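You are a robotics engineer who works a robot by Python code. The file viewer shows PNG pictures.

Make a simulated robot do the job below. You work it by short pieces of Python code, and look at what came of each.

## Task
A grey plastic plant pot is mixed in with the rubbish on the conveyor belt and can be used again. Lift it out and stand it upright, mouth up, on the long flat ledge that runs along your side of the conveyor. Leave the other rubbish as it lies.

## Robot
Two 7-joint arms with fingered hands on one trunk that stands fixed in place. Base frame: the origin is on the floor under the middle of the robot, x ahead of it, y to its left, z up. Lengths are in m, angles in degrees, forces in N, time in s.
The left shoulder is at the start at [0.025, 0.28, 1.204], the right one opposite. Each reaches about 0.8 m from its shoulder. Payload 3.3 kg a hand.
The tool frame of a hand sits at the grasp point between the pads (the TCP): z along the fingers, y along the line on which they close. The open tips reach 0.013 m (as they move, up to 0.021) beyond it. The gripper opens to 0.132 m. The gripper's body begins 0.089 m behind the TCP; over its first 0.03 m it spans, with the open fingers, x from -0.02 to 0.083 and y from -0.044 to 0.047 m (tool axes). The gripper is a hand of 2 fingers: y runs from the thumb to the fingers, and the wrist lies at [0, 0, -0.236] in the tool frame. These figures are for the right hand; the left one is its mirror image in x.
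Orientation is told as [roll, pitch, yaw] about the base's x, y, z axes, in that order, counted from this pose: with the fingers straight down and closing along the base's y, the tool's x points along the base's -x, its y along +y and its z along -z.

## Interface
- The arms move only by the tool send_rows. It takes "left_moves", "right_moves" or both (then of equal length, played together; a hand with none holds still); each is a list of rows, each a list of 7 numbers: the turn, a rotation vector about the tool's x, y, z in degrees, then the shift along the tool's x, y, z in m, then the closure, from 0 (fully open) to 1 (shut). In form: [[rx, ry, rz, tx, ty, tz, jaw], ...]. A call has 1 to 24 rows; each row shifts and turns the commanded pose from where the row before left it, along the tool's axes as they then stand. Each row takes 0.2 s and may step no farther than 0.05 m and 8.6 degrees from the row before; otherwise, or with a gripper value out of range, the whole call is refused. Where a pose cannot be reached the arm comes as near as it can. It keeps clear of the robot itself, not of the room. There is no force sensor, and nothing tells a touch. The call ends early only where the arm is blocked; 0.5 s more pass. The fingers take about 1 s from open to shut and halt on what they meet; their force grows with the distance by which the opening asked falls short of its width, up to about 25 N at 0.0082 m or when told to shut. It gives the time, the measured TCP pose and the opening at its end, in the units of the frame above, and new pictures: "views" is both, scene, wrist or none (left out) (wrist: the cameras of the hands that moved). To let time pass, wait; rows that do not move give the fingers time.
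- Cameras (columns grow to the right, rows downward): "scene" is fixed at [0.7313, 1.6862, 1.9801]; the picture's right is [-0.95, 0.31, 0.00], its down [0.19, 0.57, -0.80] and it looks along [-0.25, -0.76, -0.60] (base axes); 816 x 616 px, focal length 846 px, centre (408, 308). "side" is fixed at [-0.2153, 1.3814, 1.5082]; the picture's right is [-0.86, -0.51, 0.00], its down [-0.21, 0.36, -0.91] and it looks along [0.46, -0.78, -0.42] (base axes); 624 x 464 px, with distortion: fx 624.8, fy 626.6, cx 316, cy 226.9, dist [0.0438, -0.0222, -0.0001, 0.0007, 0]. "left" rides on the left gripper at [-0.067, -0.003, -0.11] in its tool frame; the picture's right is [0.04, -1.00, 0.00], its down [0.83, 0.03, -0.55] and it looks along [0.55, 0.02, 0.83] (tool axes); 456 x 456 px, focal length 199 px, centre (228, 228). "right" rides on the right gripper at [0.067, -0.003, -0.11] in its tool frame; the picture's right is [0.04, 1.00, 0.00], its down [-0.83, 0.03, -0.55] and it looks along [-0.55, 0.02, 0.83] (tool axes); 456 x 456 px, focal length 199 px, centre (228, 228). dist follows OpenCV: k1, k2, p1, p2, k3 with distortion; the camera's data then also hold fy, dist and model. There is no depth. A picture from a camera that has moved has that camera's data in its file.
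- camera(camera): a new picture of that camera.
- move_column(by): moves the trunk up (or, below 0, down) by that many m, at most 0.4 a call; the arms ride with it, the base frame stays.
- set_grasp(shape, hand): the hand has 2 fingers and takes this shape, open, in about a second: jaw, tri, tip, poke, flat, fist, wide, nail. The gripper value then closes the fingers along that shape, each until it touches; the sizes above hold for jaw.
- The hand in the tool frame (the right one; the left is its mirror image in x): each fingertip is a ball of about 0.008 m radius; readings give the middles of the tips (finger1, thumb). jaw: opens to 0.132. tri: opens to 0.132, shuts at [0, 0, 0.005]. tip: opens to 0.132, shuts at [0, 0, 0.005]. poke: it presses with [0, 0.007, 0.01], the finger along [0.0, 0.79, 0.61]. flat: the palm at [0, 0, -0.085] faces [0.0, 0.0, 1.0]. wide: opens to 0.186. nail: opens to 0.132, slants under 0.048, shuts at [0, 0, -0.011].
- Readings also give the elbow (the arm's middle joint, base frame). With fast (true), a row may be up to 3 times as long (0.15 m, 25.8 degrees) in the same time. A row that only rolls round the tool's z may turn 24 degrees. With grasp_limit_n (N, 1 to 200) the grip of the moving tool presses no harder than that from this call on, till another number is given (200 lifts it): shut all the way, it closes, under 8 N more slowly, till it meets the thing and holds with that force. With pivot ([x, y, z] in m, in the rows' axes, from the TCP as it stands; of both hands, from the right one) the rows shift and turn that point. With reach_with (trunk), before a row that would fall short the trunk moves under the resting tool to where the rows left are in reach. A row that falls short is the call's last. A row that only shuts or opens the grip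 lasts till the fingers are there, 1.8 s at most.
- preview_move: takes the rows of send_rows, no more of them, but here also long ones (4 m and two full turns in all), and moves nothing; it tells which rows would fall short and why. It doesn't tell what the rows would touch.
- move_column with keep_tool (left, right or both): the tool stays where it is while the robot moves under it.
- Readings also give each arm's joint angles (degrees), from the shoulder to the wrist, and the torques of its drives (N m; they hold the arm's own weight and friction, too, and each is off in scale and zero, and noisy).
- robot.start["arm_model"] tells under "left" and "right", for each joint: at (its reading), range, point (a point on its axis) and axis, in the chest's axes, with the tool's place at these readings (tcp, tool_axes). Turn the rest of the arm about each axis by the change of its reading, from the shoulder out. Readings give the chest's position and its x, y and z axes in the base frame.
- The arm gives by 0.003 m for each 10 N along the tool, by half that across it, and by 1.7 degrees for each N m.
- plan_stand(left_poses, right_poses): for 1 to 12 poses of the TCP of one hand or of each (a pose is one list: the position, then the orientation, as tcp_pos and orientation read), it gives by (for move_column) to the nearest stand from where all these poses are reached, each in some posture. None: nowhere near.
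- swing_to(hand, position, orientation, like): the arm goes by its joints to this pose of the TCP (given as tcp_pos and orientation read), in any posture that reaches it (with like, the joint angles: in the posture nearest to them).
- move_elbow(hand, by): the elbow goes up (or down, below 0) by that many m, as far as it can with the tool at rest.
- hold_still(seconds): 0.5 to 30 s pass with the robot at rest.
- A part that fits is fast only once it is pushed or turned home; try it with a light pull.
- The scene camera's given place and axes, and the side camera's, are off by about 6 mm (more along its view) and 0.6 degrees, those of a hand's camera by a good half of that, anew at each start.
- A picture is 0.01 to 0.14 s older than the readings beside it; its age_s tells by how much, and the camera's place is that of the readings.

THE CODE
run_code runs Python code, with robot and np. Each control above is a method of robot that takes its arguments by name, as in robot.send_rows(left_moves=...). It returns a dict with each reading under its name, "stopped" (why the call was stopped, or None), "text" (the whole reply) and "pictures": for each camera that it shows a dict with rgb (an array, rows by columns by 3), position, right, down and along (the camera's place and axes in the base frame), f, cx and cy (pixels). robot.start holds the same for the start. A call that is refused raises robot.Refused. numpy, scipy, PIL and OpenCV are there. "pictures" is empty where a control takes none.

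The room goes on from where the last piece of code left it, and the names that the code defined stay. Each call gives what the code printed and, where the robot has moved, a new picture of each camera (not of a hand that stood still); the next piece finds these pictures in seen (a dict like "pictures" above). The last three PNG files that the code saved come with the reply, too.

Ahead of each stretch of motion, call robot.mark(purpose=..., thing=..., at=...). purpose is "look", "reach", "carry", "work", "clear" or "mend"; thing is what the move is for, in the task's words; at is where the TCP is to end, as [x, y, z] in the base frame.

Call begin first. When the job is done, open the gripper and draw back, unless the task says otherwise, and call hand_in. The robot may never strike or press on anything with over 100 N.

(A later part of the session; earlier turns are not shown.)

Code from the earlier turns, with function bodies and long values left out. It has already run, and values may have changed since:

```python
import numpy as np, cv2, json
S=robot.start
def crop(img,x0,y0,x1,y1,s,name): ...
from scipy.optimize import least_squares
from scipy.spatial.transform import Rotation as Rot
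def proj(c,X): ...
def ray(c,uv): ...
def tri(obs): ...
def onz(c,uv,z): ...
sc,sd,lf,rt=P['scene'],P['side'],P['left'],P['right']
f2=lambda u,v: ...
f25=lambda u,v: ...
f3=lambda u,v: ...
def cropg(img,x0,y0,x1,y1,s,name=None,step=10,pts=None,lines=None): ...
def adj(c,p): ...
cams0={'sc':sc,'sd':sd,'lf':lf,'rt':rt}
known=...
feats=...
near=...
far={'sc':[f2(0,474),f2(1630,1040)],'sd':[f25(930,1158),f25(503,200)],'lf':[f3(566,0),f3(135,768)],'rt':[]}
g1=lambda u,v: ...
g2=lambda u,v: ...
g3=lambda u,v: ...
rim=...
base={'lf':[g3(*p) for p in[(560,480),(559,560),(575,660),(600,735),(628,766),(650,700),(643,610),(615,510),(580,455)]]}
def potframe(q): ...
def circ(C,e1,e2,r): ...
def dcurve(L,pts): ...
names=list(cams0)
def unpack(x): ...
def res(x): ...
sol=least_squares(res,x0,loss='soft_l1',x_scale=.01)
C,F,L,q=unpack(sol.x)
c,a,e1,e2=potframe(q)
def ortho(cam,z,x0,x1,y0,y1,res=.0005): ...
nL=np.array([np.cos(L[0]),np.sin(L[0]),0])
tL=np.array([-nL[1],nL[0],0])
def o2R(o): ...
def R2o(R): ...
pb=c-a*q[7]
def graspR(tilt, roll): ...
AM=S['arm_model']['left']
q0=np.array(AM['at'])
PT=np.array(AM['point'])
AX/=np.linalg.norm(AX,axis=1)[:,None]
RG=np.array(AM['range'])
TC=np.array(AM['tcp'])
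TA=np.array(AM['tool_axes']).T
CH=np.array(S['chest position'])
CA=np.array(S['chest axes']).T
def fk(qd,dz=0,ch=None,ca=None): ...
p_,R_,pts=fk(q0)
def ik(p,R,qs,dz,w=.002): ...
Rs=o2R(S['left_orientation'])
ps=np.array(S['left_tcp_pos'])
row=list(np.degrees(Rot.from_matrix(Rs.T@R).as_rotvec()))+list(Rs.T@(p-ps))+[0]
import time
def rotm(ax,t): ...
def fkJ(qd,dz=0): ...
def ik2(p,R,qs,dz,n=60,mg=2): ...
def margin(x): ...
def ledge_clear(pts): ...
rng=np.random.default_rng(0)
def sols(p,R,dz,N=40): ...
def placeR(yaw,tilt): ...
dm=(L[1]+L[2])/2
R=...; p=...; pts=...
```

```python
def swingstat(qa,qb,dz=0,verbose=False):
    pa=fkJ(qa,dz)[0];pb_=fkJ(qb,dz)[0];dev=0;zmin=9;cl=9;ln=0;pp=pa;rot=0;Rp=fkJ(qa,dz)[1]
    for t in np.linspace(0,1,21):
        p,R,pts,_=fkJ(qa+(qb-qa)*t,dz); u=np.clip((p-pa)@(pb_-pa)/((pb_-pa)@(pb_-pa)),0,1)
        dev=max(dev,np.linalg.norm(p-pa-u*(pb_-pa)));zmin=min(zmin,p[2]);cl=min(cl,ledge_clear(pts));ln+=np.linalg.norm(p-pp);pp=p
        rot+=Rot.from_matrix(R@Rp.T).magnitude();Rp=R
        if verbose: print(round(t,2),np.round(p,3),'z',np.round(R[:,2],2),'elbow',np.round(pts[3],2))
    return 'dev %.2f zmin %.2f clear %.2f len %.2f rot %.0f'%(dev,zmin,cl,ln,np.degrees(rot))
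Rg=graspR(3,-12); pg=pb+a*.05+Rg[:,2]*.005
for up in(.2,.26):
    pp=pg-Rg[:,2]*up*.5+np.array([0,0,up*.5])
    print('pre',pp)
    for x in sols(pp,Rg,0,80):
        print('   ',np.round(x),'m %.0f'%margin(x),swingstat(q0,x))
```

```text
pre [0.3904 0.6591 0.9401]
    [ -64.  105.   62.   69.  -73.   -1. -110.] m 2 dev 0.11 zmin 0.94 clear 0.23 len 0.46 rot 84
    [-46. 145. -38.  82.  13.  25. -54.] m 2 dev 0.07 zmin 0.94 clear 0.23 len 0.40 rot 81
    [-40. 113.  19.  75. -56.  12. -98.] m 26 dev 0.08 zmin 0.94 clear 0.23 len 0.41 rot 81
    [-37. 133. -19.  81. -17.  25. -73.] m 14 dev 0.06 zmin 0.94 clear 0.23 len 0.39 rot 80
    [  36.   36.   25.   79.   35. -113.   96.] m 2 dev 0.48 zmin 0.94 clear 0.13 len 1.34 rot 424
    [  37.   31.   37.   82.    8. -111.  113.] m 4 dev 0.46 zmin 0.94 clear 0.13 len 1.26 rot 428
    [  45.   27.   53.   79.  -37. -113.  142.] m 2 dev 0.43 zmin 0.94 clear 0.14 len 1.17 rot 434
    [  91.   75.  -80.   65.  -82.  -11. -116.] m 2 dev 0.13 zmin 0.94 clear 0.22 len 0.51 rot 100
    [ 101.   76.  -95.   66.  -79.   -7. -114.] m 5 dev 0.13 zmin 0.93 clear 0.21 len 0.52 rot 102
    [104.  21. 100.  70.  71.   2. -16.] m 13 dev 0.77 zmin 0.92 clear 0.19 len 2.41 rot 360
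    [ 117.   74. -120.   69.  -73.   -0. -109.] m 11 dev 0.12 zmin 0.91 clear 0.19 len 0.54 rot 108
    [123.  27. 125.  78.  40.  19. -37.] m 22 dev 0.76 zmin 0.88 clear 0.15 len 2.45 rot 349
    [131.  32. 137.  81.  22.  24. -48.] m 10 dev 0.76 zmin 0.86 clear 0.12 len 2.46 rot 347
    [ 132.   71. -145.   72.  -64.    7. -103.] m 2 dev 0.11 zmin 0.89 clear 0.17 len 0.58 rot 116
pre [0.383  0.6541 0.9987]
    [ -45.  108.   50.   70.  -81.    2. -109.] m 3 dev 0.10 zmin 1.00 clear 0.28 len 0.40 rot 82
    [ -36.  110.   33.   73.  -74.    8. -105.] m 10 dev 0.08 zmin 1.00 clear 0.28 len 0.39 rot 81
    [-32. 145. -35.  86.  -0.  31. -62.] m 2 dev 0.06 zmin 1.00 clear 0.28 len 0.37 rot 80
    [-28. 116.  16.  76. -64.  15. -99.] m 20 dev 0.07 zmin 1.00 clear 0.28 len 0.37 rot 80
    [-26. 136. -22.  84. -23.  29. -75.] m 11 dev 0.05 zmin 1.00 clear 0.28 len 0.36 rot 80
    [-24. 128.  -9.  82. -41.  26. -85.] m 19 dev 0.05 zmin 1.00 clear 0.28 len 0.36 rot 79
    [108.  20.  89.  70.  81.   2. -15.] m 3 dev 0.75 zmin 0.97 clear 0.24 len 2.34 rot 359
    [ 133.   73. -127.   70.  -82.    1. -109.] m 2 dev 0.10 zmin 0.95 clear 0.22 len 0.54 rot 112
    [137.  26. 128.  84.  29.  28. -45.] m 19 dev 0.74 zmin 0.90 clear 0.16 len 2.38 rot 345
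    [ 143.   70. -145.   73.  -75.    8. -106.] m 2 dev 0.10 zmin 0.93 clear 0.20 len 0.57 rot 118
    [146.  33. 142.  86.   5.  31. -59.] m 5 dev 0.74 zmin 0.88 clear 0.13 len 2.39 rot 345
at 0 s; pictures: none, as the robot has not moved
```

```python
from scipy.spatial.transform import Slerp
MID=RG.mean(1);HALF=(RG[:,1]-RG[:,0])/2
def cost_grad(x):
    lo=x-RG[:,0];hi=RG[:,1]-x
    return -np.exp(-lo/12)+np.exp(-hi/12)
def track(x,p,R,dz,ns=3):
    for k in range(ns):
        J=fkJ(x,dz)[3]; n=np.linalg.svd(J)[2][-1]
        x=x-n*np.clip((n@cost_grad(x))*25,-3,3)
        x,e=ik2(p,R,x,dz,n=12,mg=0.5)
    return x,e
def seg(pa,Ra,pb_,Rb,n):
    sl=Slerp([0,1],Rot.from_matrix([Ra,Rb])); return [(pa+(pb_-pa)*t,sl(t).as_matrix()) for t in np.linspace(0,1,n+1)[1:]]
def sim(x,path,dz,verbose=False):
    m=999;em=0;cl=9
    for p,R in path:
        x,e=track(x,p,R,dz); m=min(m,margin(x));em=max(em,e);pts=fkJ(x,dz)[2];cl=min(cl,ledge_clear(pts))
        if verbose: print(np.round(p,3),np.round(x),'e %.3f cl %.3f'%(e,ledge_clear(pts)),np.round(pts[3],2))
    return x,m,em,cl
print('bolt hole',onz(C['sc'],f2(1475,950),L[3]),onz(C['sc'],f2(1475,950),L[3])@tL)
t0=time.time()
for tilt,dz in((5,-.15),(5,-.22),(12,-.2)):
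    Rg=graspR(tilt,-12); pg=pb+a*.05+Rg[:,2]*.005
    pre=pg+[0,0,.15]
    x,m,e,cl=sim(q0.copy(),seg(ps,Rs,pre+[0,0,-dz],Rg,8),0)
    xg,m2,e2_,cl2=sim(x,seg(pre,Rg,pg,Rg,4),dz)
    print('tilt',tilt,'dz',dz,'reach m %.0f e %.3f'%(m,e),'grasp',np.round(xg),'m %.0f e %.3f cl %.3f'%(m2,e2_,cl2))
    up=pg+[0,0,.1]; xu=sim(xg,seg(pg,Rg,up,Rg,2),dz)[0]
    for s,yaw in((-.3,-20),(-.3,0),(-.3,20),(-.2,-20),(-.2,0),(-.1,-30),(.55,70),(.55,90),(.55,110),(.65,90),(.65,110),(.65,130)):
        pl=nL*dm+tL*s+[0,0,L[3]+.05]; Rp=placeR(yaw,tilt)
        mid=pg+[0,0,.27]; Rm=placeR(78,tilt+20)
        x,m,e,cl=sim(xu,seg(up,Rg,mid,Rm,5)+seg(mid,Rm,pl+[0,0,.06],Rp,8)+seg(pl+[0,0,.06],Rp,pl,Rp,2),dz)
        print('    s',s,'yaw',yaw,np.round(x),'m %.0f (end %.0f) e %.3f cl %.3f'%(m,margin(x),e,cl))
print(time.time()-t0)
```

```text
bolt hole [-0.0997  0.9099  0.8972] 0.7145206275290786
tilt 5 dz -0.15 reach m 7 e 0.000 grasp [-57. 123.  10.  62. -33.  27. -88.] m 9 e 0.000 cl 0.108
    s -0.3 yaw -20 [ -66.  146.   33.  113.   35.  -50. -169.] m -0 (end 0) e 0.007 cl 0.071
    s -0.3 yaw 0 [-66. 146.  74. 131. -84. -67. -81.] m 0 (end 0) e 0.099 cl 0.135
    s -0.3 yaw 20 [-66. 146.  73. 123. -84. -64. -81.] m 0 (end 0) e 0.139 cl 0.135
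    s -0.2 yaw -20 [ -66.  119.   51.  131.    9.  -46. -172.] m 0 (end 0) e 0.041 cl 0.104
    s -0.2 yaw 0 [ -62.  146.   43.  133.  -20.  -88. -122.] m -0 (end 1) e 0.035 cl 0.082
    s -0.1 yaw -30 [ 157.  102. -146.  142.  -28.  -18. -172.] m 0 (end 0) e 0.062 cl 0.063
    s 0.55 yaw 70 [ 140.  146.  -60.  127.  -84.  -46. -172.] m -0 (end 0) e 0.088 cl 0.145
    s 0.55 yaw 90 [  4. 131. -90. 135. -39. -89. -54.] m 0 (end 9) e 0.000 cl 0.082
    s 0.55 yaw 110 [-56. 136. -46. 131. -77. -43.  16.] m -1 (end 7) e 0.009 cl 0.061
    s 0.65 yaw 90 [ 141.  146.  -59.  121.  -84.  -63. -172.] m 0 (end 0) e 0.078 cl 0.143
    s 0.65 yaw 110 [  4. 124. -83. 113. -63. -62. -36.] m 1 (end 21) e 0.000 cl 0.066
    s 0.65 yaw 130 [-35. 125. -57. 100. -67. -26. -22.] m -1 (end 17) e 0.000 cl 0.066
tilt 5 dz -0.22 reach m 7 e 0.000 grasp [-45. 125.   7.  63. -43.  31. -93.] m 13 e 0.000 cl 0.108
    s -0.3 yaw -20 [ -56.  143.   42.  116.   13.  -49. -156.] m 0 (end 4) e 0.000 cl 0.066
    s -0.3 yaw 0 [-66. 146.  83. 126. -84. -63. -89.] m 0 (end 0) e 0.069 cl 0.106
    s -0.3 yaw 20 [-66. 146.  81. 118. -84. -62. -89.] m 0 (end 0) e 0.120 cl 0.102
    s -0.2 yaw -20 [ -38.  141.    5.  134.   47.  -46. -172.] m 0 (end 0) e 0.000 cl 0.066
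    s -0.2 yaw 0 [-58. 146.  65. 134. -84. -70. -74.] m 0 (end 0) e 0.019 cl 0.077
    s -0.1 yaw -30 [ -24.  146.  -37.  133.   74.  -10. -172.] m 0 (end 0) e 0.017 cl 0.079
    s 0.55 yaw 70 [ 136.  146.  -51.  128.  -84.  -39. -172.] m 0 (end 0) e 0.047 cl 0.117
    s 0.55 yaw 90 [ 149.  146.  -65.  136.  -84.  -68. -172.] m -1 (end 0) e 0.017 cl 0.080
    s 0.55 yaw 110 [-24. 143. -59. 135. -77. -45.  -7.] m 0 (end 4) e 0.028 cl 0.066
    s 0.65 yaw 90 [ 130.  146.  -55.  120.  -77.  -57. -172.] m 0 (end 0) e 0.046 cl 0.114
    s 0.65 yaw 110 [ 57. 142. -82. 116. -65. -68. -90.] m -1 (end 5) e 0.000 cl 0.066
    s 0.65 yaw 130 [-19. 134. -66. 103. -67. -26. -34.] m -1 (end 13) e 0.016 cl 0.066
tilt 12 dz -0.2 reach m 7 e 0.000 grasp [-54. 127.   3.  53. -31.  46. -88.] m 12 e 0.000 cl 0.126
    s -0.3 yaw -20 [ -56.  142.   48.  116.   -4.  -44. -146.] m 1 (end 5) e 0.000 cl 0.088
    s -0.3 yaw 0 [ -66.  146.   70.  116.  -47.  -60. -118.] m -1 (end 0) e 0.034 cl 0.092
    s -0.3 yaw 20 [-66. 146.  82. 118. -84. -55. -89.] m 0 (end 0) e 0.118 cl 0.120
    s -0.2 yaw -20 [ -46.  121.   38.  133.    1.  -43. -160.] m 1 (end 11) e 0.000 cl 0.088
    s -0.2 yaw 0 [-58. 146.  68. 134. -84. -62. -76.] m 0 (end 0) e 0.011 cl 0.097
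    s -0.1 yaw -30 [ -22.  146.  -36.  136.   66.  -11. -172.] m 0 (end 0) e 0.005 cl 0.092
    s 0.55 yaw 70 [ 132.  146.  -53.  123.  -84.  -37. -172.] m 0 (end 0) e 0.044 cl 0.125
    s 0.55 yaw 90 [  88.  146.  -72.  138.  -84.  -63. -106.] m -1 (end 0) e 0.019 cl 0.095
    s 0.55 yaw 110 [ -6. 142. -60. 134. -76. -44. -24.] m -0 (end 5) e 0.013 cl 0.088
    s 0.65 yaw 90 [ 130.  146.  -55.  116.  -78.  -56. -172.] m 0 (end 0) e 0.030 cl 0.120
    s 0.65 yaw 110 [ 58. 143. -81. 115. -64. -60. -93.] m 1 (end 4) e 0.000 cl 0.088
    s 0.65 yaw 130 [ -8. 134. -67. 102. -65. -25. -42.] m -1 (end 13) e 0.000 cl 0.088
10.169048547744751
at 0 s; pictures: none, as the robot has not moved
```

```python
t0=time.time()
def best(p,R,dz,seed):
    x,e=ik2(p,R,seed,dz,mg=.5)
    for k in range(6): x,e=track(x,p,R,dz)
    return x,e
for dz,seed in((0,[70,50,-110,110,20,-20,-155]),(-.08,[90,50,-120,110,20,-20,-155]),(-.22,[-46,121,38,125,1,-43,-150]),(-.3,[-46,121,38,125,1,-43,-150])):
  print('== dz',dz)
  for s in(-.35,-.25,-.15,-.05):
    for yaw in(-60,-45,-30,-15):
      pl=nL*dm+tL*s+[0,0,L[3]+.05]; Rp=placeR(yaw,10)
      x,e=best(pl,Rp,dz,np.array(seed,float)); pts=fkJ(x,dz)[2]
      if e<1e-3 and margin(x)>5: print(' s',s,'yaw',yaw,np.round(x),'m %.0f cl %.3f'%(margin(x),ledge_clear(pts)),np.round(pts[3],2))
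print(time.time()-t0)
```

```text
== dz 0
 s -0.35 yaw -60 [  74.   22. -132.   38.   47.   29. -159.] m 13 cl 0.082 [0.29 0.37 1.11]
== dz -0.08
 s -0.35 yaw -60 [  91.   30. -134.   61.   38.   24. -163.] m 9 cl 0.082 [0.29 0.41 1.1 ]
 s -0.35 yaw -15 [ 101.   23. -136.   98.   21.  -56. -160.] m 11 cl 0.082 [0.3  0.38 1.15]
== dz -0.22
 s -0.25 yaw -60 [ -52.  135.   22.   90.   39.   23. -157.] m 12 cl 0.081 [0.21 0.48 1.09]
 s -0.25 yaw -45 [ -44.  133.   21.  108.   28.   -1. -162.] m 10 cl 0.081 [0.19 0.49 1.11]
 s -0.25 yaw -30 [ -43.  132.   29.  121.   16.  -27. -159.] m 13 cl 0.081 [0.19 0.49 1.11]
 s -0.25 yaw -15 [ -49.  136.   47.  127.  -10.  -52. -141.] m 11 cl 0.082 [0.21 0.47 1.11]
 s -0.15 yaw -60 [ -33.  126.   -1.  102.   46.   29. -161.] m 11 cl 0.082 [0.15 0.52 1.11]
 s -0.05 yaw -60 [ -12.  122.  -30.  105.   54.   41. -162.] m 10 cl 0.081 [0.08 0.53 1.12]
== dz -0.3
 s -0.25 yaw -60 [ -43.  133.   31.   89.   27.   29. -152.] m 14 cl 0.082 [0.19 0.48 1.04]
 s -0.25 yaw -45 [ -36.  129.   33.  107.   11.    5. -155.] m 17 cl 0.082 [0.16 0.5  1.05]
 s -0.25 yaw -30 [ -36.  128.   44.  118.   -6.  -19. -148.] m 19 cl 0.081 [0.16 0.5  1.05]
 s -0.25 yaw -15 [ -42.  135.   61.  123.  -35.  -40. -127.] m 12 cl 0.082 [0.19 0.47 1.06]
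 s -0.15 yaw -60 [ -22.  120.   11.  101.   26.   36. -157.] m 15 cl 0.081 [0.11 0.53 1.03]
 s -0.15 yaw -45 [ -12.  109.   19.  118.   -2.   14. -163.] m 9 cl 0.081 [0.07 0.55 1.  ]
 s -0.15 yaw -30 [ -15.  106.   33.  130.  -18.  -11. -155.] m 14 cl 0.081 [0.07 0.56 0.99]
 s -0.05 yaw -30 [ -13.   77.   60.  135.  -53.    5. -161.] m 9 cl 0.022 [0.03 0.57 0.86]
11.086471796035767
at 0 s; pictures: none, as the robot has not moved
```

```python
def onplane(c,uv,p0,n):
    d=ray(c,uv); return c['position']+d*((p0-c['position'])@n)/(d@n)
for nm,cam,pts in(('sd',C['sd'],[(343,121),(335.5,144),(332,164.5),(330.9,175.3)]),('sd-',C['sd'],[(358,114),(363.5,131),(366,144),(366.6,153.7)]),('sc',C['sc'],[(409,207),(413.3,232),(415.5,251),(416.2,261.3)])):
    print(nm,[np.round(Rs.T@(onplane(cam,p,ps,np.array([1,0,0]))-ps),3) for p in pts])
for A,B in(((343,121),(409,207)),((335.5,144),(413.3,232)),((332,164.5),(415.5,251))):
    X,e=tri([(C['sd'],A),(C['sc'],B)]);print(Rs.T@(X-ps),e)
# finger hinge caps in the hand camera
for nm,uv in(('DIP+',f3(276,668)),('PIP+',f3(222,790)),('DIP-',f3(1086,636)),('PIP-',f3(1122,752))):
    print(nm,[np.round(Rs.T@(onplane(lf,uv,ps+[x,0,0],np.array([1,0,0]))-ps),3) for x in(.009,.012)])
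# pot profile from silhouette rays
def prof(cam,uv):
    d=ray(cam,uv);o=cam['position']-pb;ts=np.linspace(.3,1.9,3201);X=o+ts[:,None]*d;h=X@a;r=np.linalg.norm(X-np.outer(h,a),axis=1)
    i=(r-.28*h).argmin();return round(h[i],3),round(r[i],4)
print([prof(C['lf'],g3(*p)) for p in[(130,240),(200,260),(300,296),(400,348),(500,406),(570,450),(340,816),(420,818),(500,808),(570,789),(625,768)]])
print([prof(C['sd'],g2(*p)) for p in[(420,208),(500,211),(570,225),(550,640),(620,580),(680,505)]])
```

```text
sd [array([-0.   ,  0.032, -0.087]), array([-0.   ,  0.059, -0.051]), array([-0.   ,  0.072, -0.015]), array([-0.   ,  0.075,  0.005])]
sd- [array([ 0.   , -0.029, -0.086]), array([ 0.   , -0.056, -0.046]), array([ 0.   , -0.07 , -0.016]), array([ 0.   , -0.074,  0.006])]
sc [array([-0.   ,  0.031, -0.087]), array([-0.   ,  0.057, -0.048]), array([-0.   ,  0.071, -0.015]), array([-0.   ,  0.076,  0.005])]
[-0.0003  0.0314 -0.087 ] [array([-0.,  0.]), array([ 0., -0.])]
[-0.0006  0.0589 -0.0499] [array([-0.1,  0.3]), array([ 0. , -0.3])]
[-0.0002  0.0712 -0.0148] [array([ 0.1, -0.1]), array([-0. ,  0.1])]
DIP+ [array([-0.009,  0.078, -0.01 ]), array([-0.012,  0.074, -0.016])]
PIP+ [array([-0.009,  0.066, -0.045]), array([-0.012,  0.063, -0.048])]
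DIP- [array([-0.009, -0.079, -0.009]), array([-0.012, -0.075, -0.014])]
PIP- [array([-0.009, -0.065, -0.043]), array([-0.012, -0.062, -0.046])]
[(np.float64(0.088), np.float64(0.062)), (np.float64(0.075), np.float64(0.061)), (np.float64(0.055), np.float64(0.0581)), (np.float64(0.036), np.float64(0.0518)), (np.float64(0.016), np.float64(0.0439)), (np.float64(0.002), np.float64(0.0373)), (np.float64(0.077), np.float64(0.0602)), (np.float64(0.058), np.float64(0.058)), (np.float64(0.037), np.float64(0.0527)), (np.float64(0.018), np.float64(0.0452)), (np.float64(0.003), np.float64(0.0376))]
[(np.float64(0.064), np.float64(0.0595)), (np.float64(0.037), np.float64(0.0528)), (np.float64(0.013), np.float64(0.0437)), (np.float64(0.062), np.float64(0.0597)), (np.float64(0.033), np.float64(0.052)), (np.float64(0.002), np.float64(0.039))]
at 0 s; pictures: none, as the robot has not moved
```

```python
from scipy.interpolate import PchipInterpolator, CubicSpline
def rows_from(p0,R0_,path,jaw):
    rows=[];p,R=p0,R0_
    for i,(pn,Rn) in enumerate(path):
        j=jaw[i] if hasattr(jaw,'__len__') else jaw
        rows.append([float(v) for v in np.r_[np.degrees(Rot.from_matrix(R.T@Rn).as_rotvec()),R.T@(pn-p),j]]); p,R=pn,Rn
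    return rows
def rowmax(rows):
    r=np.array(rows);return np.linalg.norm(r[:,:3],axis=1).max().round(2),np.linalg.norm(r[:,3:6],axis=1).max().round(4)
def ease(n,k=.25):
    t=(np.arange(n)+.5)/n; v=np.minimum(1,np.minimum(t,1-t)/k*.75+.25); return np.cumsum(v)/v.sum()
def line(pa,Ra,pb_,Rb,n,k=.25):
    sl=Slerp([0,1],Rot.from_matrix([Ra,Rb])); return [(pa+(pb_-pa)*t,sl(min(t,1)).as_matrix()) for t in ease(n,k)]
def curve(W,U,Ra,Rb,n,k=.15):
    W=np.array(W);U=np.array(U,float);ang=np.degrees(Rot.from_matrix(Ra.T@Rb).magnitude())
    d=np.r_[0,np.cumsum(np.hypot(np.linalg.norm(np.diff(W,axis=0),axis=1)/.05,np.diff(U)*ang/8.6))];d/=d[-1]
    f=PchipInterpolator(d,np.c_[W,U]);sl=Slerp([0,1],Rot.from_matrix([Ra,Rb]))
    return [(f(t)[:3],sl(np.clip(f(t)[3],0,1)).as_matrix()) for t in ease(n,k)]
TILT,ROLL,HG,DEP=10,-13,.048,.003
Rg=graspR(TILT,ROLL); pg=pb+a*HG+Rg[:,2]*DEP
pre=pg-Rg[:,2]*.135
# pot in the tool frame
def potpts(pb_t,a_t):
    u=np.cross(a_t,[0,1,0]);u/=np.linalg.norm(u);v=np.cross(a_t,u)
    return np.concatenate([circ(pb_t+a_t*h,u,v,r)[::15] for h,r in((0,.037),(.03,.05),(.06,.059),(.09,.067))])
pb_t=Rg.T@(pb-pg);a_t=Rg.T@a; PP=potpts(pb_t,a_t); print(pb_t,a_t)
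def potclear(p,R):
    X=p+PP@R.T;d=X@nL;return np.hypot(np.maximum(np.maximum(L[1]-d,d-L[2]-.01),0),np.maximum(X[:,2]-L[3],0)).min()
def build(s,yaw,DZ):
    Rp=placeR(yaw,TILT); spot=nL*dm+tL*s+[0,0,L[3]]; pl=spot-Rp@pb_t; hov=pl+[0,0,.035]
    A=line(ps,Rs,pre+[0,0,-DZ],Rg,13)
    B=line(pre,Rg,pg,Rg,5)
    Cc=curve([pg,pg+[0,0,.07],pg+[.02,-.015,.19],np.array([.50,.56,1.02]),(np.array([.50,.56,1.02])*.3+hov*.7)+[.02,0,.025],hov],[0,0.02,.25,.55,.88,1],Rg,Rp,24)
    D=line(hov,Rp,pl,Rp,2); E=line(pl,Rp,pl-Rp[:,2]*.12+[0,0,.03],Rp,4)
    return A,B,Cc,D,E
for s,yaw,DZ in((-.25,-30,-.28),(-.28,-35,-.28),(-.25,-40,-.28),(-.28,-35,-.31)):
    A,B,Cc,D,E=build(s,yaw,DZ); x=q0.copy();out=[]
    for pth,dz in((A,0),(B,DZ),(Cc,DZ),(D,DZ),(E,DZ)):
        x,m,e,cl=sim(x,pth,dz);out.append('m%.0f e%.3f c%.3f'%(m,e,cl))
    print(s,yaw,DZ,out,np.round(x),'pot clear',np.round([potclear(*w) for w in Cc],2),rowmax(rows_from(pg,Rg,Cc,1)))
    sh=lambda pth:[(p+[0,0,-DZ],R) for p,R in pth]
    full=A[3::3]+sh(B[-1:]+Cc[1::2]+D[-1:]+E[-1:])
    print('   ',robot.preview_move(left_moves=rows_from(ps,Rs,full,0))['text'])
```

```text
[0.0473 0.     0.0053] [-0.9848  0.     -0.1736]
-0.25 -30 -0.28 ['m5 e0.000 c0.387', 'm7 e0.000 c0.118', 'm8 e0.000 c0.114', 'm18 e0.000 c0.079', 'm9 e0.000 c0.089'] [  -7.  106.   37.  135.  -27.  -11. -146.] pot clear [0.09 0.09 0.09 0.09 0.09 0.09 0.1  0.11 0.12 0.13 0.13 0.13 0.12 0.11 0.1  0.09 0.08 0.08 0.07 0.07 0.06 0.05 0.04 0.04] (np.float64(7.59), np.float64(0.0391))
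    every row is in reach
left fingertips at the last pose, as now bent (base frame): [[0.491, 0.314, 1.275], [0.416, 0.185, 1.275]]
-0.28 -35 -0.28 ['m5 e0.000 c0.387', 'm7 e0.000 c0.118', 'm9 e0.000 c0.114', 'm14 e0.000 c0.079', 'm17 e0.000 c0.089'] [ -14.  111.   35.  127.  -15.   -5. -151.] pot clear [0.09 0.09 0.09 0.09 0.09 0.09 0.1  0.11 0.12 0.13 0.13 0.13 0.12 0.11 0.1  0.09 0.08 0.08 0.07 0.07 0.06 0.05 0.04 0.04] (np.float64(7.94), np.float64(0.0412))
    every row is in reach
left fingertips at the last pose, as now bent (base frame): [[0.523, 0.297, 1.276], [0.437, 0.175, 1.275]]
-0.25 -40 -0.28 ['m5 e0.000 c0.387', 'm7 e0.000 c0.118', 'm9 e0.000 c0.114', 'm16 e0.000 c0.079', 'm15 e0.000 c0.089'] [   0.  107.   19.  123.  -12.    8. -157.] pot clear [0.09 0.09 0.09 0.09 0.09 0.09 0.1  0.11 0.12 0.13 0.13 0.13 0.12 0.12 0.1  0.09 0.08 0.08 0.07 0.07 0.06 0.05 0.04 0.04] (np.float64(7.98), np.float64(0.0394))
    every row is in reach
left fingertips at the last pose, as now bent (base frame): [[0.512, 0.322, 1.276], [0.416, 0.208, 1.276]]
-0.28 -35 -0.31 ['m2 e0.000 c0.387', 'm4 e0.000 c0.112', 'm5 e0.000 c0.114', 'm14 e0.000 c0.079', 'm18 e0.000 c0.089'] [ -15.  112.   42.  124.  -21.   -1. -148.] pot clear [0.09 0.09 0.09 0.09 0.09 0.09 0.1  0.11 0.12 0.13 0.13 0.13 0.12 0.11 0.1  0.09 0.08 0.08 0.07 0.07 0.06 0.05 0.04 0.04] (np.float64(7.94), np.float64(0.0412))
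    every row is in reach
left fingertips at the last pose, as now bent (base frame): [[0.523, 0.297, 1.306], [0.437, 0.175, 1.305]]
at 0 s; pictures: scene, side
```

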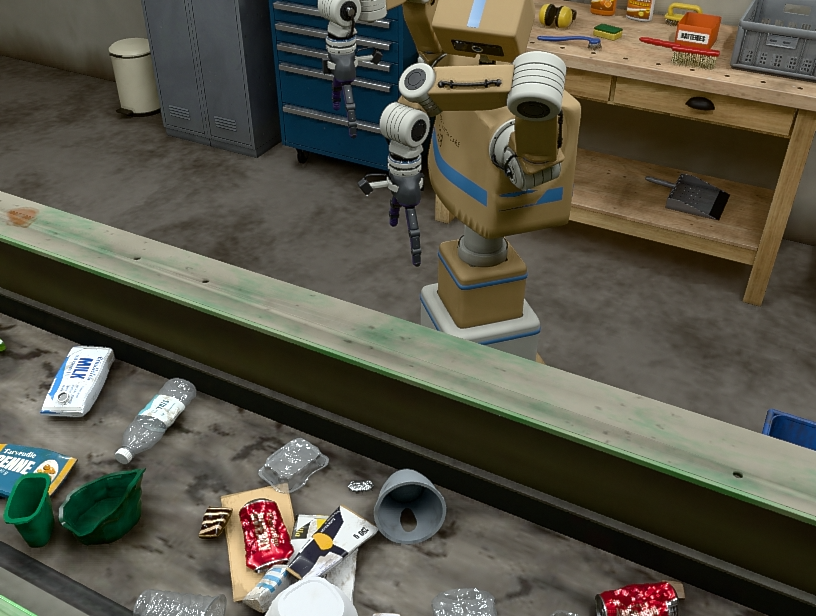

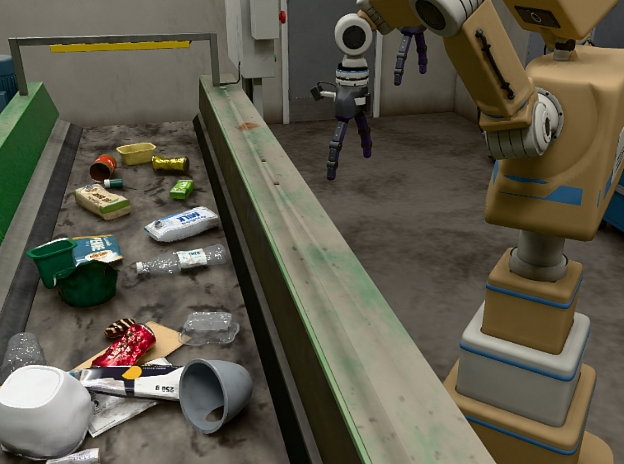

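```python
TILT=9
Rg=graspR(TILT,ROLL); pg=pb+a*HG+Rg[:,2]*DEP; pre=pg-Rg[:,2]*.135
pb_t=Rg.T@(pb-pg);a_t=Rg.T@a; PP=potpts(pb_t,a_t)
SS,YAW,DZ=-.27,-33,-.265
A,B,Cc,D,E=build(SS,YAW,DZ); x=q0.copy();out=[]
for pth,dz in((A,0),(B,DZ),(Cc,DZ),(D,DZ),(E,DZ)):
    x,m,e,cl=sim(x,pth,dz);print(np.round(x),'m%.0f e%.3f c%.3f'%(m,e,cl))
sh=lambda pth:[(p+[0,0,-DZ],R) for p,R in pth]
full=A[3::3]+sh(B[-1:]+Cc[1::2]+D[-1:]+E[-1:])
pv=robot.preview_move(left_moves=rows_from(ps,Rs,full,0))['text'];print(pv)
rows=rows_from(ps,Rs,A,0);print(rowmax(rows),A[-1][0])
if pv.startswith('every row'):
    robot.mark(purpose='reach',thing='grey plastic plant pot',at=[float(v) for v in pg])
    rA=robot.send_rows(left_moves=rows,views='both'); print(rA['text'])
    cmd=A[-1]
```

```text
[ -27.  139.  -10.   52.  -55.   61. -104.] m5 e0.000 c0.387
[-41. 129.   1.  57. -43.  45. -94.] m9 e0.000 c0.115
[ -39.  132.   42.  113.    1.  -16. -150.] m11 e0.000 c0.111
[ -44.  132.   39.  115.    7.  -20. -155.] m15 e0.000 c0.076
[ -11.  109.   29.  132.  -14.  -11. -153.] m12 e0.000 c0.085
every row is in reach
left fingertips at the last pose, as now bent (base frame): [[0.511, 0.303, 1.259], [0.429, 0.178, 1.259]]
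(np.float64(7.27), np.float64(0.0304)) [0.3818 0.6649 1.1417]
time: 3.9
left_tcp_pos: [0.3816, 0.6614, 1.1417]
left_orientation: [-12.6, -6.7, 76.6]
left_grip_width: 0.1319
left_shape: jaw
left_fingertips: [[0.0002, 0.0746, 0.005], [0.0, -0.075, 0.005]]
left_joint angles: [-28.1, 138.3, -3.5, 48.3, -67.3, 58.2, -113.4]
left_joint torques: [9.35, 11.1, 1.53, -3.55, 0.25, -0.06, 0.06]
left_elbow: [0.1551, 0.4759, 1.3793]
right_tcp_pos: [0.3472, 0.0013, 1.2215]
right_orientation: [-0.1, 0.0, 0.0]
right_grip_width: 0.1319
right_shape: jaw
right_fingertips: [[0.0, 0.0739, 0.0053], [0.0002, -0.0745, 0.0052]]
right_joint angles: [160.6, -18.4, -135.7, 66.4, -28.9, 85.7, 108.3]
right_joint torques: [7.59, 7.22, 0.0, -5.82, 0.01, -0.01, -0.01]
right_elbow: [0.1408, -0.168, 1.4491]
left joints allow a turn about the tool's z of: [100.0, -300.0]
trunk travel left (down, up): [-0.485, 0.276]
chest position: [0.0085, 0.0029, 1.2027]
chest axes: [[0.9997, -0.0001, -0.0263], [0.0, 1.0, -0.0027], [0.0263, 0.0027, 0.9997]]
at 4 s; pictures: scene, left, side
```

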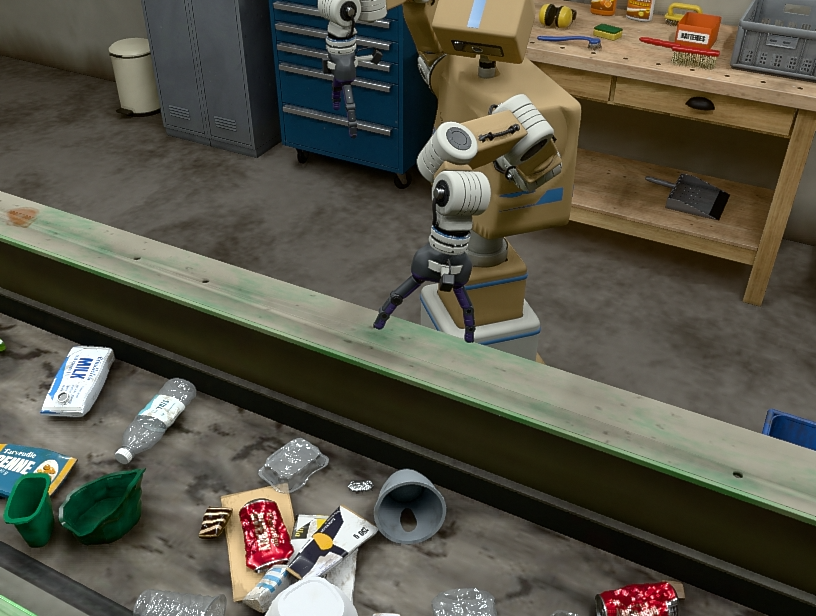

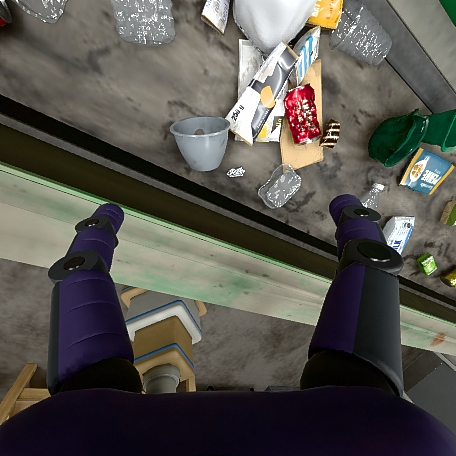

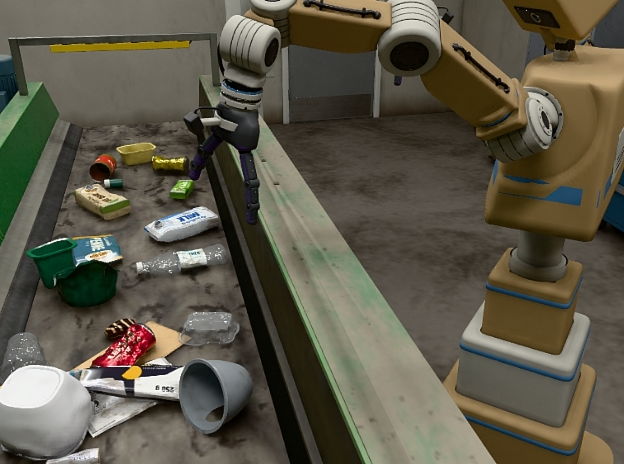

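```python
# hand camera correction, carried along in the camera's own axes
def basis(c_):
    U,_,Vt=np.linalg.svd(np.array([c_['right'],c_['down'],c_['along']]).T);return U@Vt
dB=basis(lf).T@basis(C['lf']); dP=basis(lf).T@(C['lf']['position']-lf['position'])
def hand(c_):
    d=dict(c_);Bm=basis(c_);d['position']=c_['position']+Bm@dP;d['right'],d['down'],d['along']=(Bm@dB).T;return d
def fixed(n,pic): d=dict(C[n]);d['rgb']=pic['rgb'];return d
def potlines(cam,pb_,a_):
    u=np.cross(a_,[1,0,0.1]);u/=np.linalg.norm(u);v=np.cross(a_,u)
    return [proj(cam,circ(pb_+a_*q[7],u,v,q[5])),proj(cam,circ(pb_,u,v,q[6]))]
hA=hand(seen['left'])
cropg(hA['rgb'],150,90,270,200,7,'c1.png',lines=potlines(hA,pb,a))
rB=robot.move_column(by=DZ); print(rB['text'])
hB=hand(robot.camera(camera='left')['pictures']['left'])
cropg(hB['rgb'],100,60,360,280,4,'c2.png',lines=potlines(hB,pb,a),step=20)
```

```text
time: 7.7
left_tcp_pos: [0.3798, 0.6625, 0.8784]
left_orientation: [-12.5, -6.6, 76.6]
left_grip_width: 0.1319
left_shape: jaw
left_fingertips: [[0.0002, 0.0746, 0.005], [0.0, -0.075, 0.005]]
left_joint angles: [-5.0, 143.6, -27.0, 69.7, -35.2, 59.8, -88.9]
left_joint torques: [6.75, 12.08, 1.72, -4.48, 0.31, -0.19, 0.05]
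left_elbow: [0.1368, 0.4641, 1.1491]
right_tcp_pos: [0.3463, 0.0016, 0.9572]
right_orientation: [-0.1, 0.0, 0.0]
right_grip_width: 0.1319
right_shape: jaw
right_fingertips: [[0.0, 0.0739, 0.0053], [0.0002, -0.0745, 0.0052]]
right_joint angles: [169.9, -20.7, -126.3, 64.1, -63.7, 85.0, 82.6]
right_joint torques: [7.0, 8.66, 0.23, -5.25, -0.06, -0.01, 0.02]
right_elbow: [0.1604, -0.1554, 1.177]
trunk travel left (down, up): [-0.22, 0.541]
chest position: [0.0388, 0.0022, 0.9391]
chest axes: [[0.985, -0.0005, -0.1725], [0.0, 1.0, -0.0028], [0.1725, 0.0027, 0.985]]
at 8 s; pictures: scene, right, left, side, c1.png, c2.png
```

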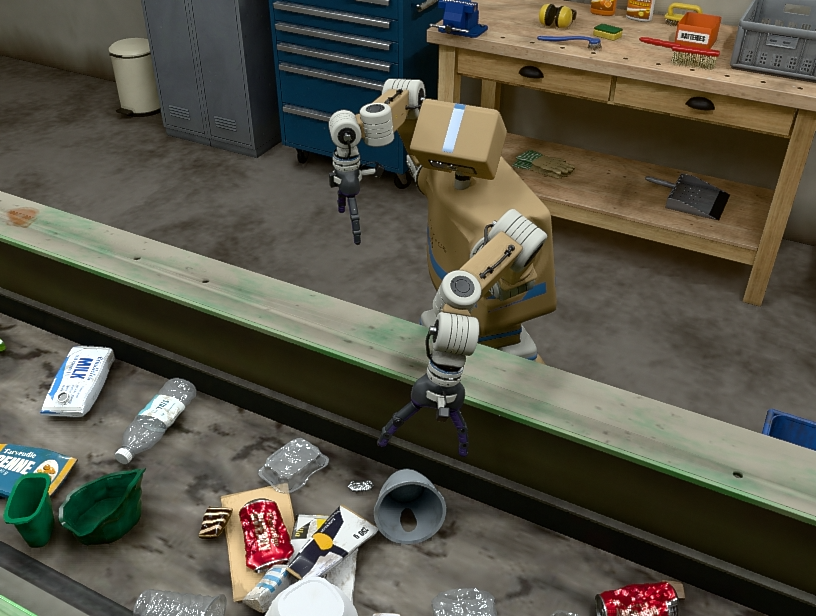

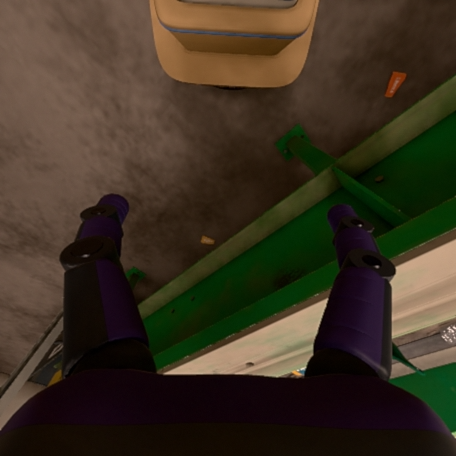

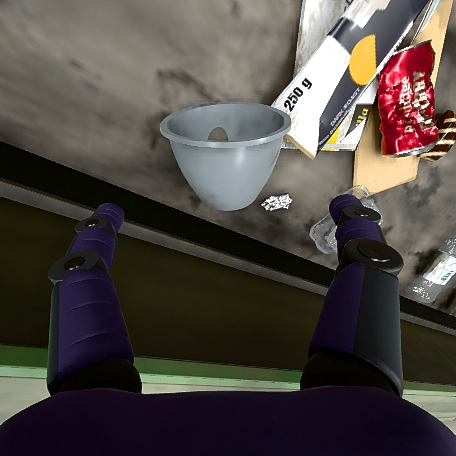

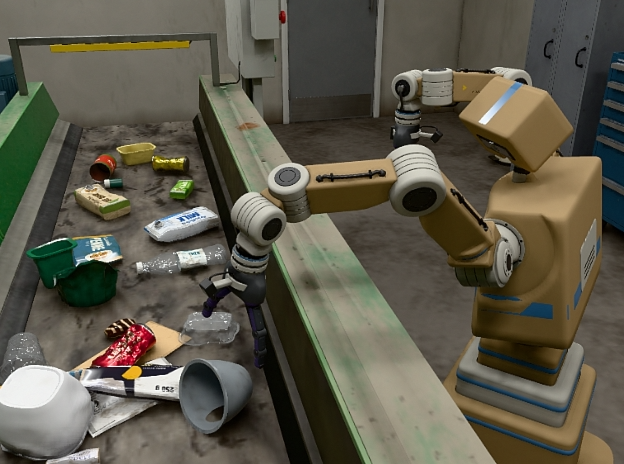

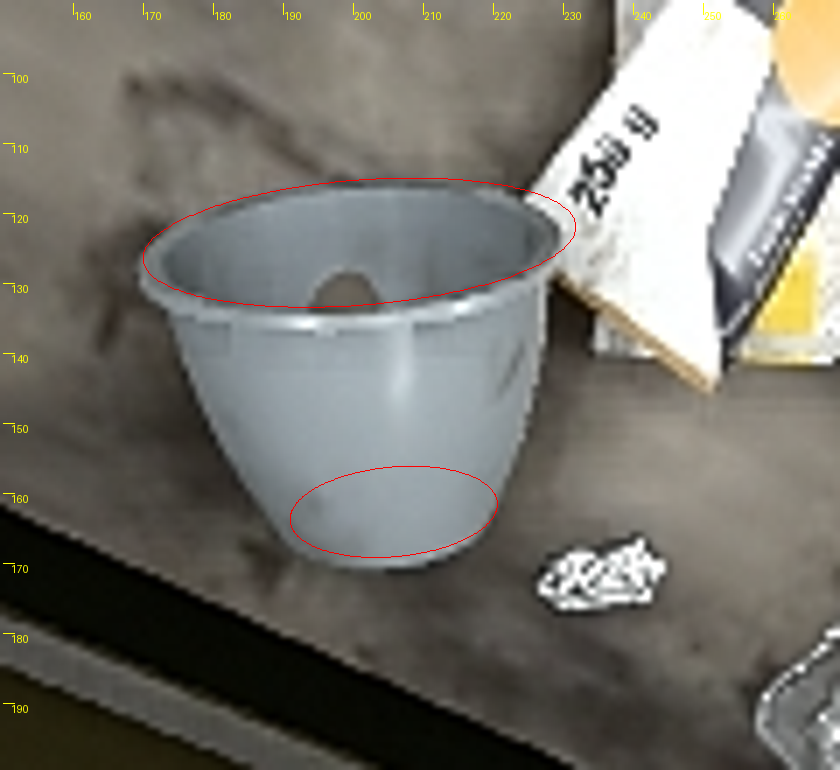

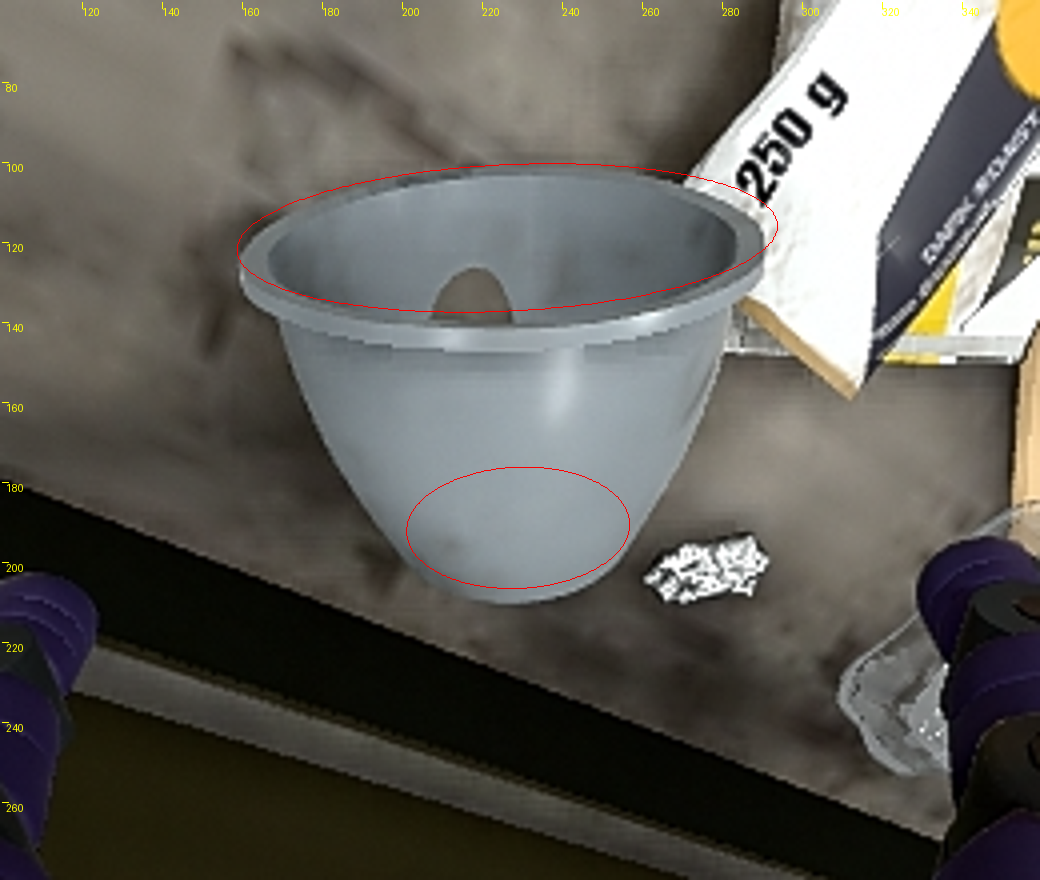

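```python
from scipy.spatial import ConvexHull
rawA=rA['pictures']['left']; rawB=seen['left']; scB=seen['scene']; sdB=seen['side']
gB=lambda u,v:(100+(u+.5)/4-.5,60+(v+.5)/4-.5)
gA=lambda u,v:(150+(u+.5)/7-.5,90+(v+.5)/7-.5)
rim2={'sc':rim['sc'],'sd':rim['sd'],'lf':rim['lf']+[g3(90,203),g3(290,833)],
'B':[gB(*p) for p in[(239,272),(765,250),(520,169),(400,182),(300,215),(650,178),(720,203),(300,323),(400,346),(500,352),(600,345),(700,319)]],
'A':[gA(*p) for p in[(139,272),(200,315),(320,331),(450,316),(530,285),(565,245),(400,183),(280,196),(180,230)]]}
base2={'lf':base['lf'],'B':[gB(*p) for p in[(440,590),(500,604),(560,598),(605,575)]],'A':[gA(*p) for p in[(310,557),(380,570),(450,556)]]}
feats2={k:dict(v) for k,v in feats.items()}
feats2['foil'].update(A=gA(602,574),B=gB(706,569))
feats2['blob'].update(A=(267.3,96.5),B=(363,59.5))
feats2['250']={'sc':f2(722,1066),'sd':f25(413,972),'rt':(448.5,193),'A':gA(613,160),'B':gB(790,138)}
feats2['pk']={'sc':f2(682,1011),'A':gA(712,392),'B':gB(853,398)}
fn2=list(feats2)
def unpack2(x):
    Cn={n:adj(cams0[n],x[6*i:6*i+6]) for i,n in enumerate(names)}
    dB_=basis(lf).T@basis(Cn['lf']); dP_=basis(lf).T@(Cn['lf']['position']-lf['position'])
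    for n,c_ in(('A',rawA),('B',rawB)):
        d=dict(c_);Bm=basis(c_);d['position']=c_['position']+Bm@dP_;d['right'],d['down'],d['along']=(Bm@dB_).T;Cn[n]=d
    k=24+3*len(fn2)
    return Cn,{n:x[24+3*i:27+3*i] for i,n in enumerate(fn2)},x[k:k+4],x[k+4:]
def hull(U):
    v=ConvexHull(U).vertices;return U[np.r_[v,v[0]]]
def res2(x):
    Cn,F,L_,q_=unpack2(x); r=[]
    for i,n in enumerate(names):
        s=1 if n in('sc','sd') else .55
        r+=list(x[6*i:6*i+3]/np.radians(.45*s))+list(x[6*i+3:6*i+6]/(.005*s))
    for n,X,uv,s in known: r+=list((proj(Cn[n],X)[0]-uv)/s)
    for f in fn2:
        for n,uv in feats2[f].items(): r+=list((proj(Cn[n],F[f])[0]-uv)/(.7 if f[0]=='h' else 1.5))
    nn=np.array([np.cos(L_[0]),np.sin(L_[0]),0]); tt=np.array([-nn[1],nn[0],0])
    for E_,d in((near,L_[1]),(far,L_[2])):
        for n,pts in E_.items():
            X0=nn*d+[0,0,L_[3]]; N=np.cross(X0-Cn[n]['position'],tt);N/=np.linalg.norm(N)
            for p in pts: r.append(ray(Cn[n],p)@N*Cn[n]['f'])
    r+=[(F['h1'][2]-L_[3])/.002,(F['h2'][2]-L_[3])/.002]
    c_,a_,u,v=potframe(q_)
    RR=np.r_[circ(c_,u,v,q_[5])[:-1:3],circ(c_-a_*.005,u,v,q_[5])[:-1:3]]
    for n,pts in rim2.items(): r+=dcurve(hull(proj(Cn[n],RR)),np.array(pts))
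    for n,pts in base2.items(): r+=dcurve(proj(Cn[n],circ(c_-a_*q_[7],u,v,q_[6])[::3]),np.array(pts))
    return np.array(r)
x1=np.r_[sol.x[:24],np.concatenate([F[f] if f in F else {'250':[.514,.711,.737],'pk':[.531,.625,.72]}[f] for f in fn2]),L,q]
sol2=least_squares(res2,x1,loss='soft_l1',x_scale=.01)
C2,F2,L2,q2=unpack2(sol2.x)
print(sol2.cost,np.round(sol2.fun,1));print(sol2.x[:24].reshape(4,6));print(F2);print(L2,q2,np.degrees(q2[3:5]))
C=C2;L=L2;q=q2;c,a,e1,e2=potframe(q);pb=c-a*q[7];print('base',pb,'lowest',pb[2]-q[6]*e2[2],c[2]-.005*a[2]-q[5]*e2[2])
dB=basis(lf).T@basis(C['lf']); dP=basis(lf).T@(C['lf']['position']-lf['position'])
nL=np.array([np.cos(L[0]),np.sin(L[0]),0]); tL=np.array([-nL[1],nL[0],0]); dm=(L[1]+L[2])/2
cropg(C['B']['rgb'],100,60,360,280,4,'c1.png',lines=potlines(C['B'],pb,a),step=20)
pc=np.array(rB['left_tcp_pos']);Rc=o2R(rB['left_orientation'])
tp=[pc+Rc@np.array(t) for t in rB['left_fingertips']]
cropg(scB['rgb'],360,400,490,480,8,'c2.png',pts=proj(C['sc'],np.array(tp)))
cropg(sdB['rgb'],180,280,290,390,8,'c3.png',pts=proj(C['sd'],np.array(tp)))
```

```text
22.02221515525197 [-0.4  0.3  1.4 -0.1 -2.2  0.  -0.   0.5 -0.2  1.1 -0.5  0.  -0.9  1.2  0.7 -1.4 -0.3 -1.1 -0.4 -1.   0.5  1.2 -0.1 -0.2  0.2  0.2  0.2  0.6  0.  -0.2 -0.2
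  0.2 -0.2 -0.1 -0.1 -0.3 -0.1 -0.3 -0.2  0.  -0.   0.5 -1.   0.5 -0.5 -0.1  0.5  0.  -0.2  0.   0.3  0.4  0.   0.2  0.2  0.  -0.1  0.4 -0.2  0.4  0.2  0.3
 -0.1 -0.6 -0.2 -0.3  0.2  0.4  0.1  0.1  0.3 -0.3  0.1 -0.3  0.3  0.4  0.   0.2 -0.   0.4  0.1  0.2  0.4 -0.   0.   0.1  0.  -0.1 -0.  -0.4 -0.2  0.4  0.2
  0.  -0.4 -0.5 -0.3  0.   0.  -0.2 -0.3  0.1 -0.2 -0.4  0.2 -0.  -0.3 -0.2 -0.4 -0.3 -0.3 -0.   0.4 -0.5 -0.1  0.5  0.2  0.2 -1.   0.2  1.1  2.5 -0.9  0.3
 -0.4  0.3  0.3  0.1 -0.  -0.2 -0.3  0.   0.1  0.3 -0.5 -1.1  0.3  0.3 -0.   0.6  0.4 -0.3 -0.1 -0.5  0.2  1.5  0.8  0.1  0.2 -0.8  0.3  0.3 -0.4  0.2  0.1
  0.7  0.8 -0.2 -0.  -0.9  0.1 -1.1 -0.3  1.6 -1.   0.8  0.8  0.3 -0.3 -0.8 -0.5 -0.6  0.5  0.1  0.3  0.8  0.1 -0.1  0.3  0.9  0.1 -0.1 -0.3 -0.3  0.7  0.4
 -0.   0.3  0.8 -0.   0.3  0.5  0.1 -0.2  0.3  0.2]
[[-0.0034  0.0023  0.0113 -0.0005 -0.0108  0.0001]
 [-0.0003  0.004  -0.0019  0.0057 -0.0026  0.0002]
 [-0.0041  0.0051  0.0029 -0.0039 -0.0008 -0.003 ]
 [-0.0017 -0.0043  0.0022  0.0034 -0.0003 -0.0004]]
{'h1': array([ 0.835 , -0.0878,  0.8984]), 'h2': array([0.6945, 0.0542, 0.8982]), 'cap': array([0.9171, 0.3697, 0.7269]), 'blob': array([0.5853, 0.7185, 0.7527]), 'foil': array([0.4789, 0.5699, 0.7039]), 'card': array([0.6142, 0.5205, 0.7015]), 'milk': array([1.0299, 0.1775, 0.7453]), '250': array([0.5133, 0.7082, 0.7381]), 'pk': array([0.5319, 0.6259, 0.7287])}
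[0.785  0.4499 0.6057 0.8979] [0.4211 0.7102 0.7599 1.3636 0.275  0.0658 0.0382 0.0909] [78.1299 15.7568]
base [0.4031 0.6246 0.7353] lowest 0.6985167707996641 0.6952015834954566
at 8 s; pictures: c1.png, c2.png, c3.png
```

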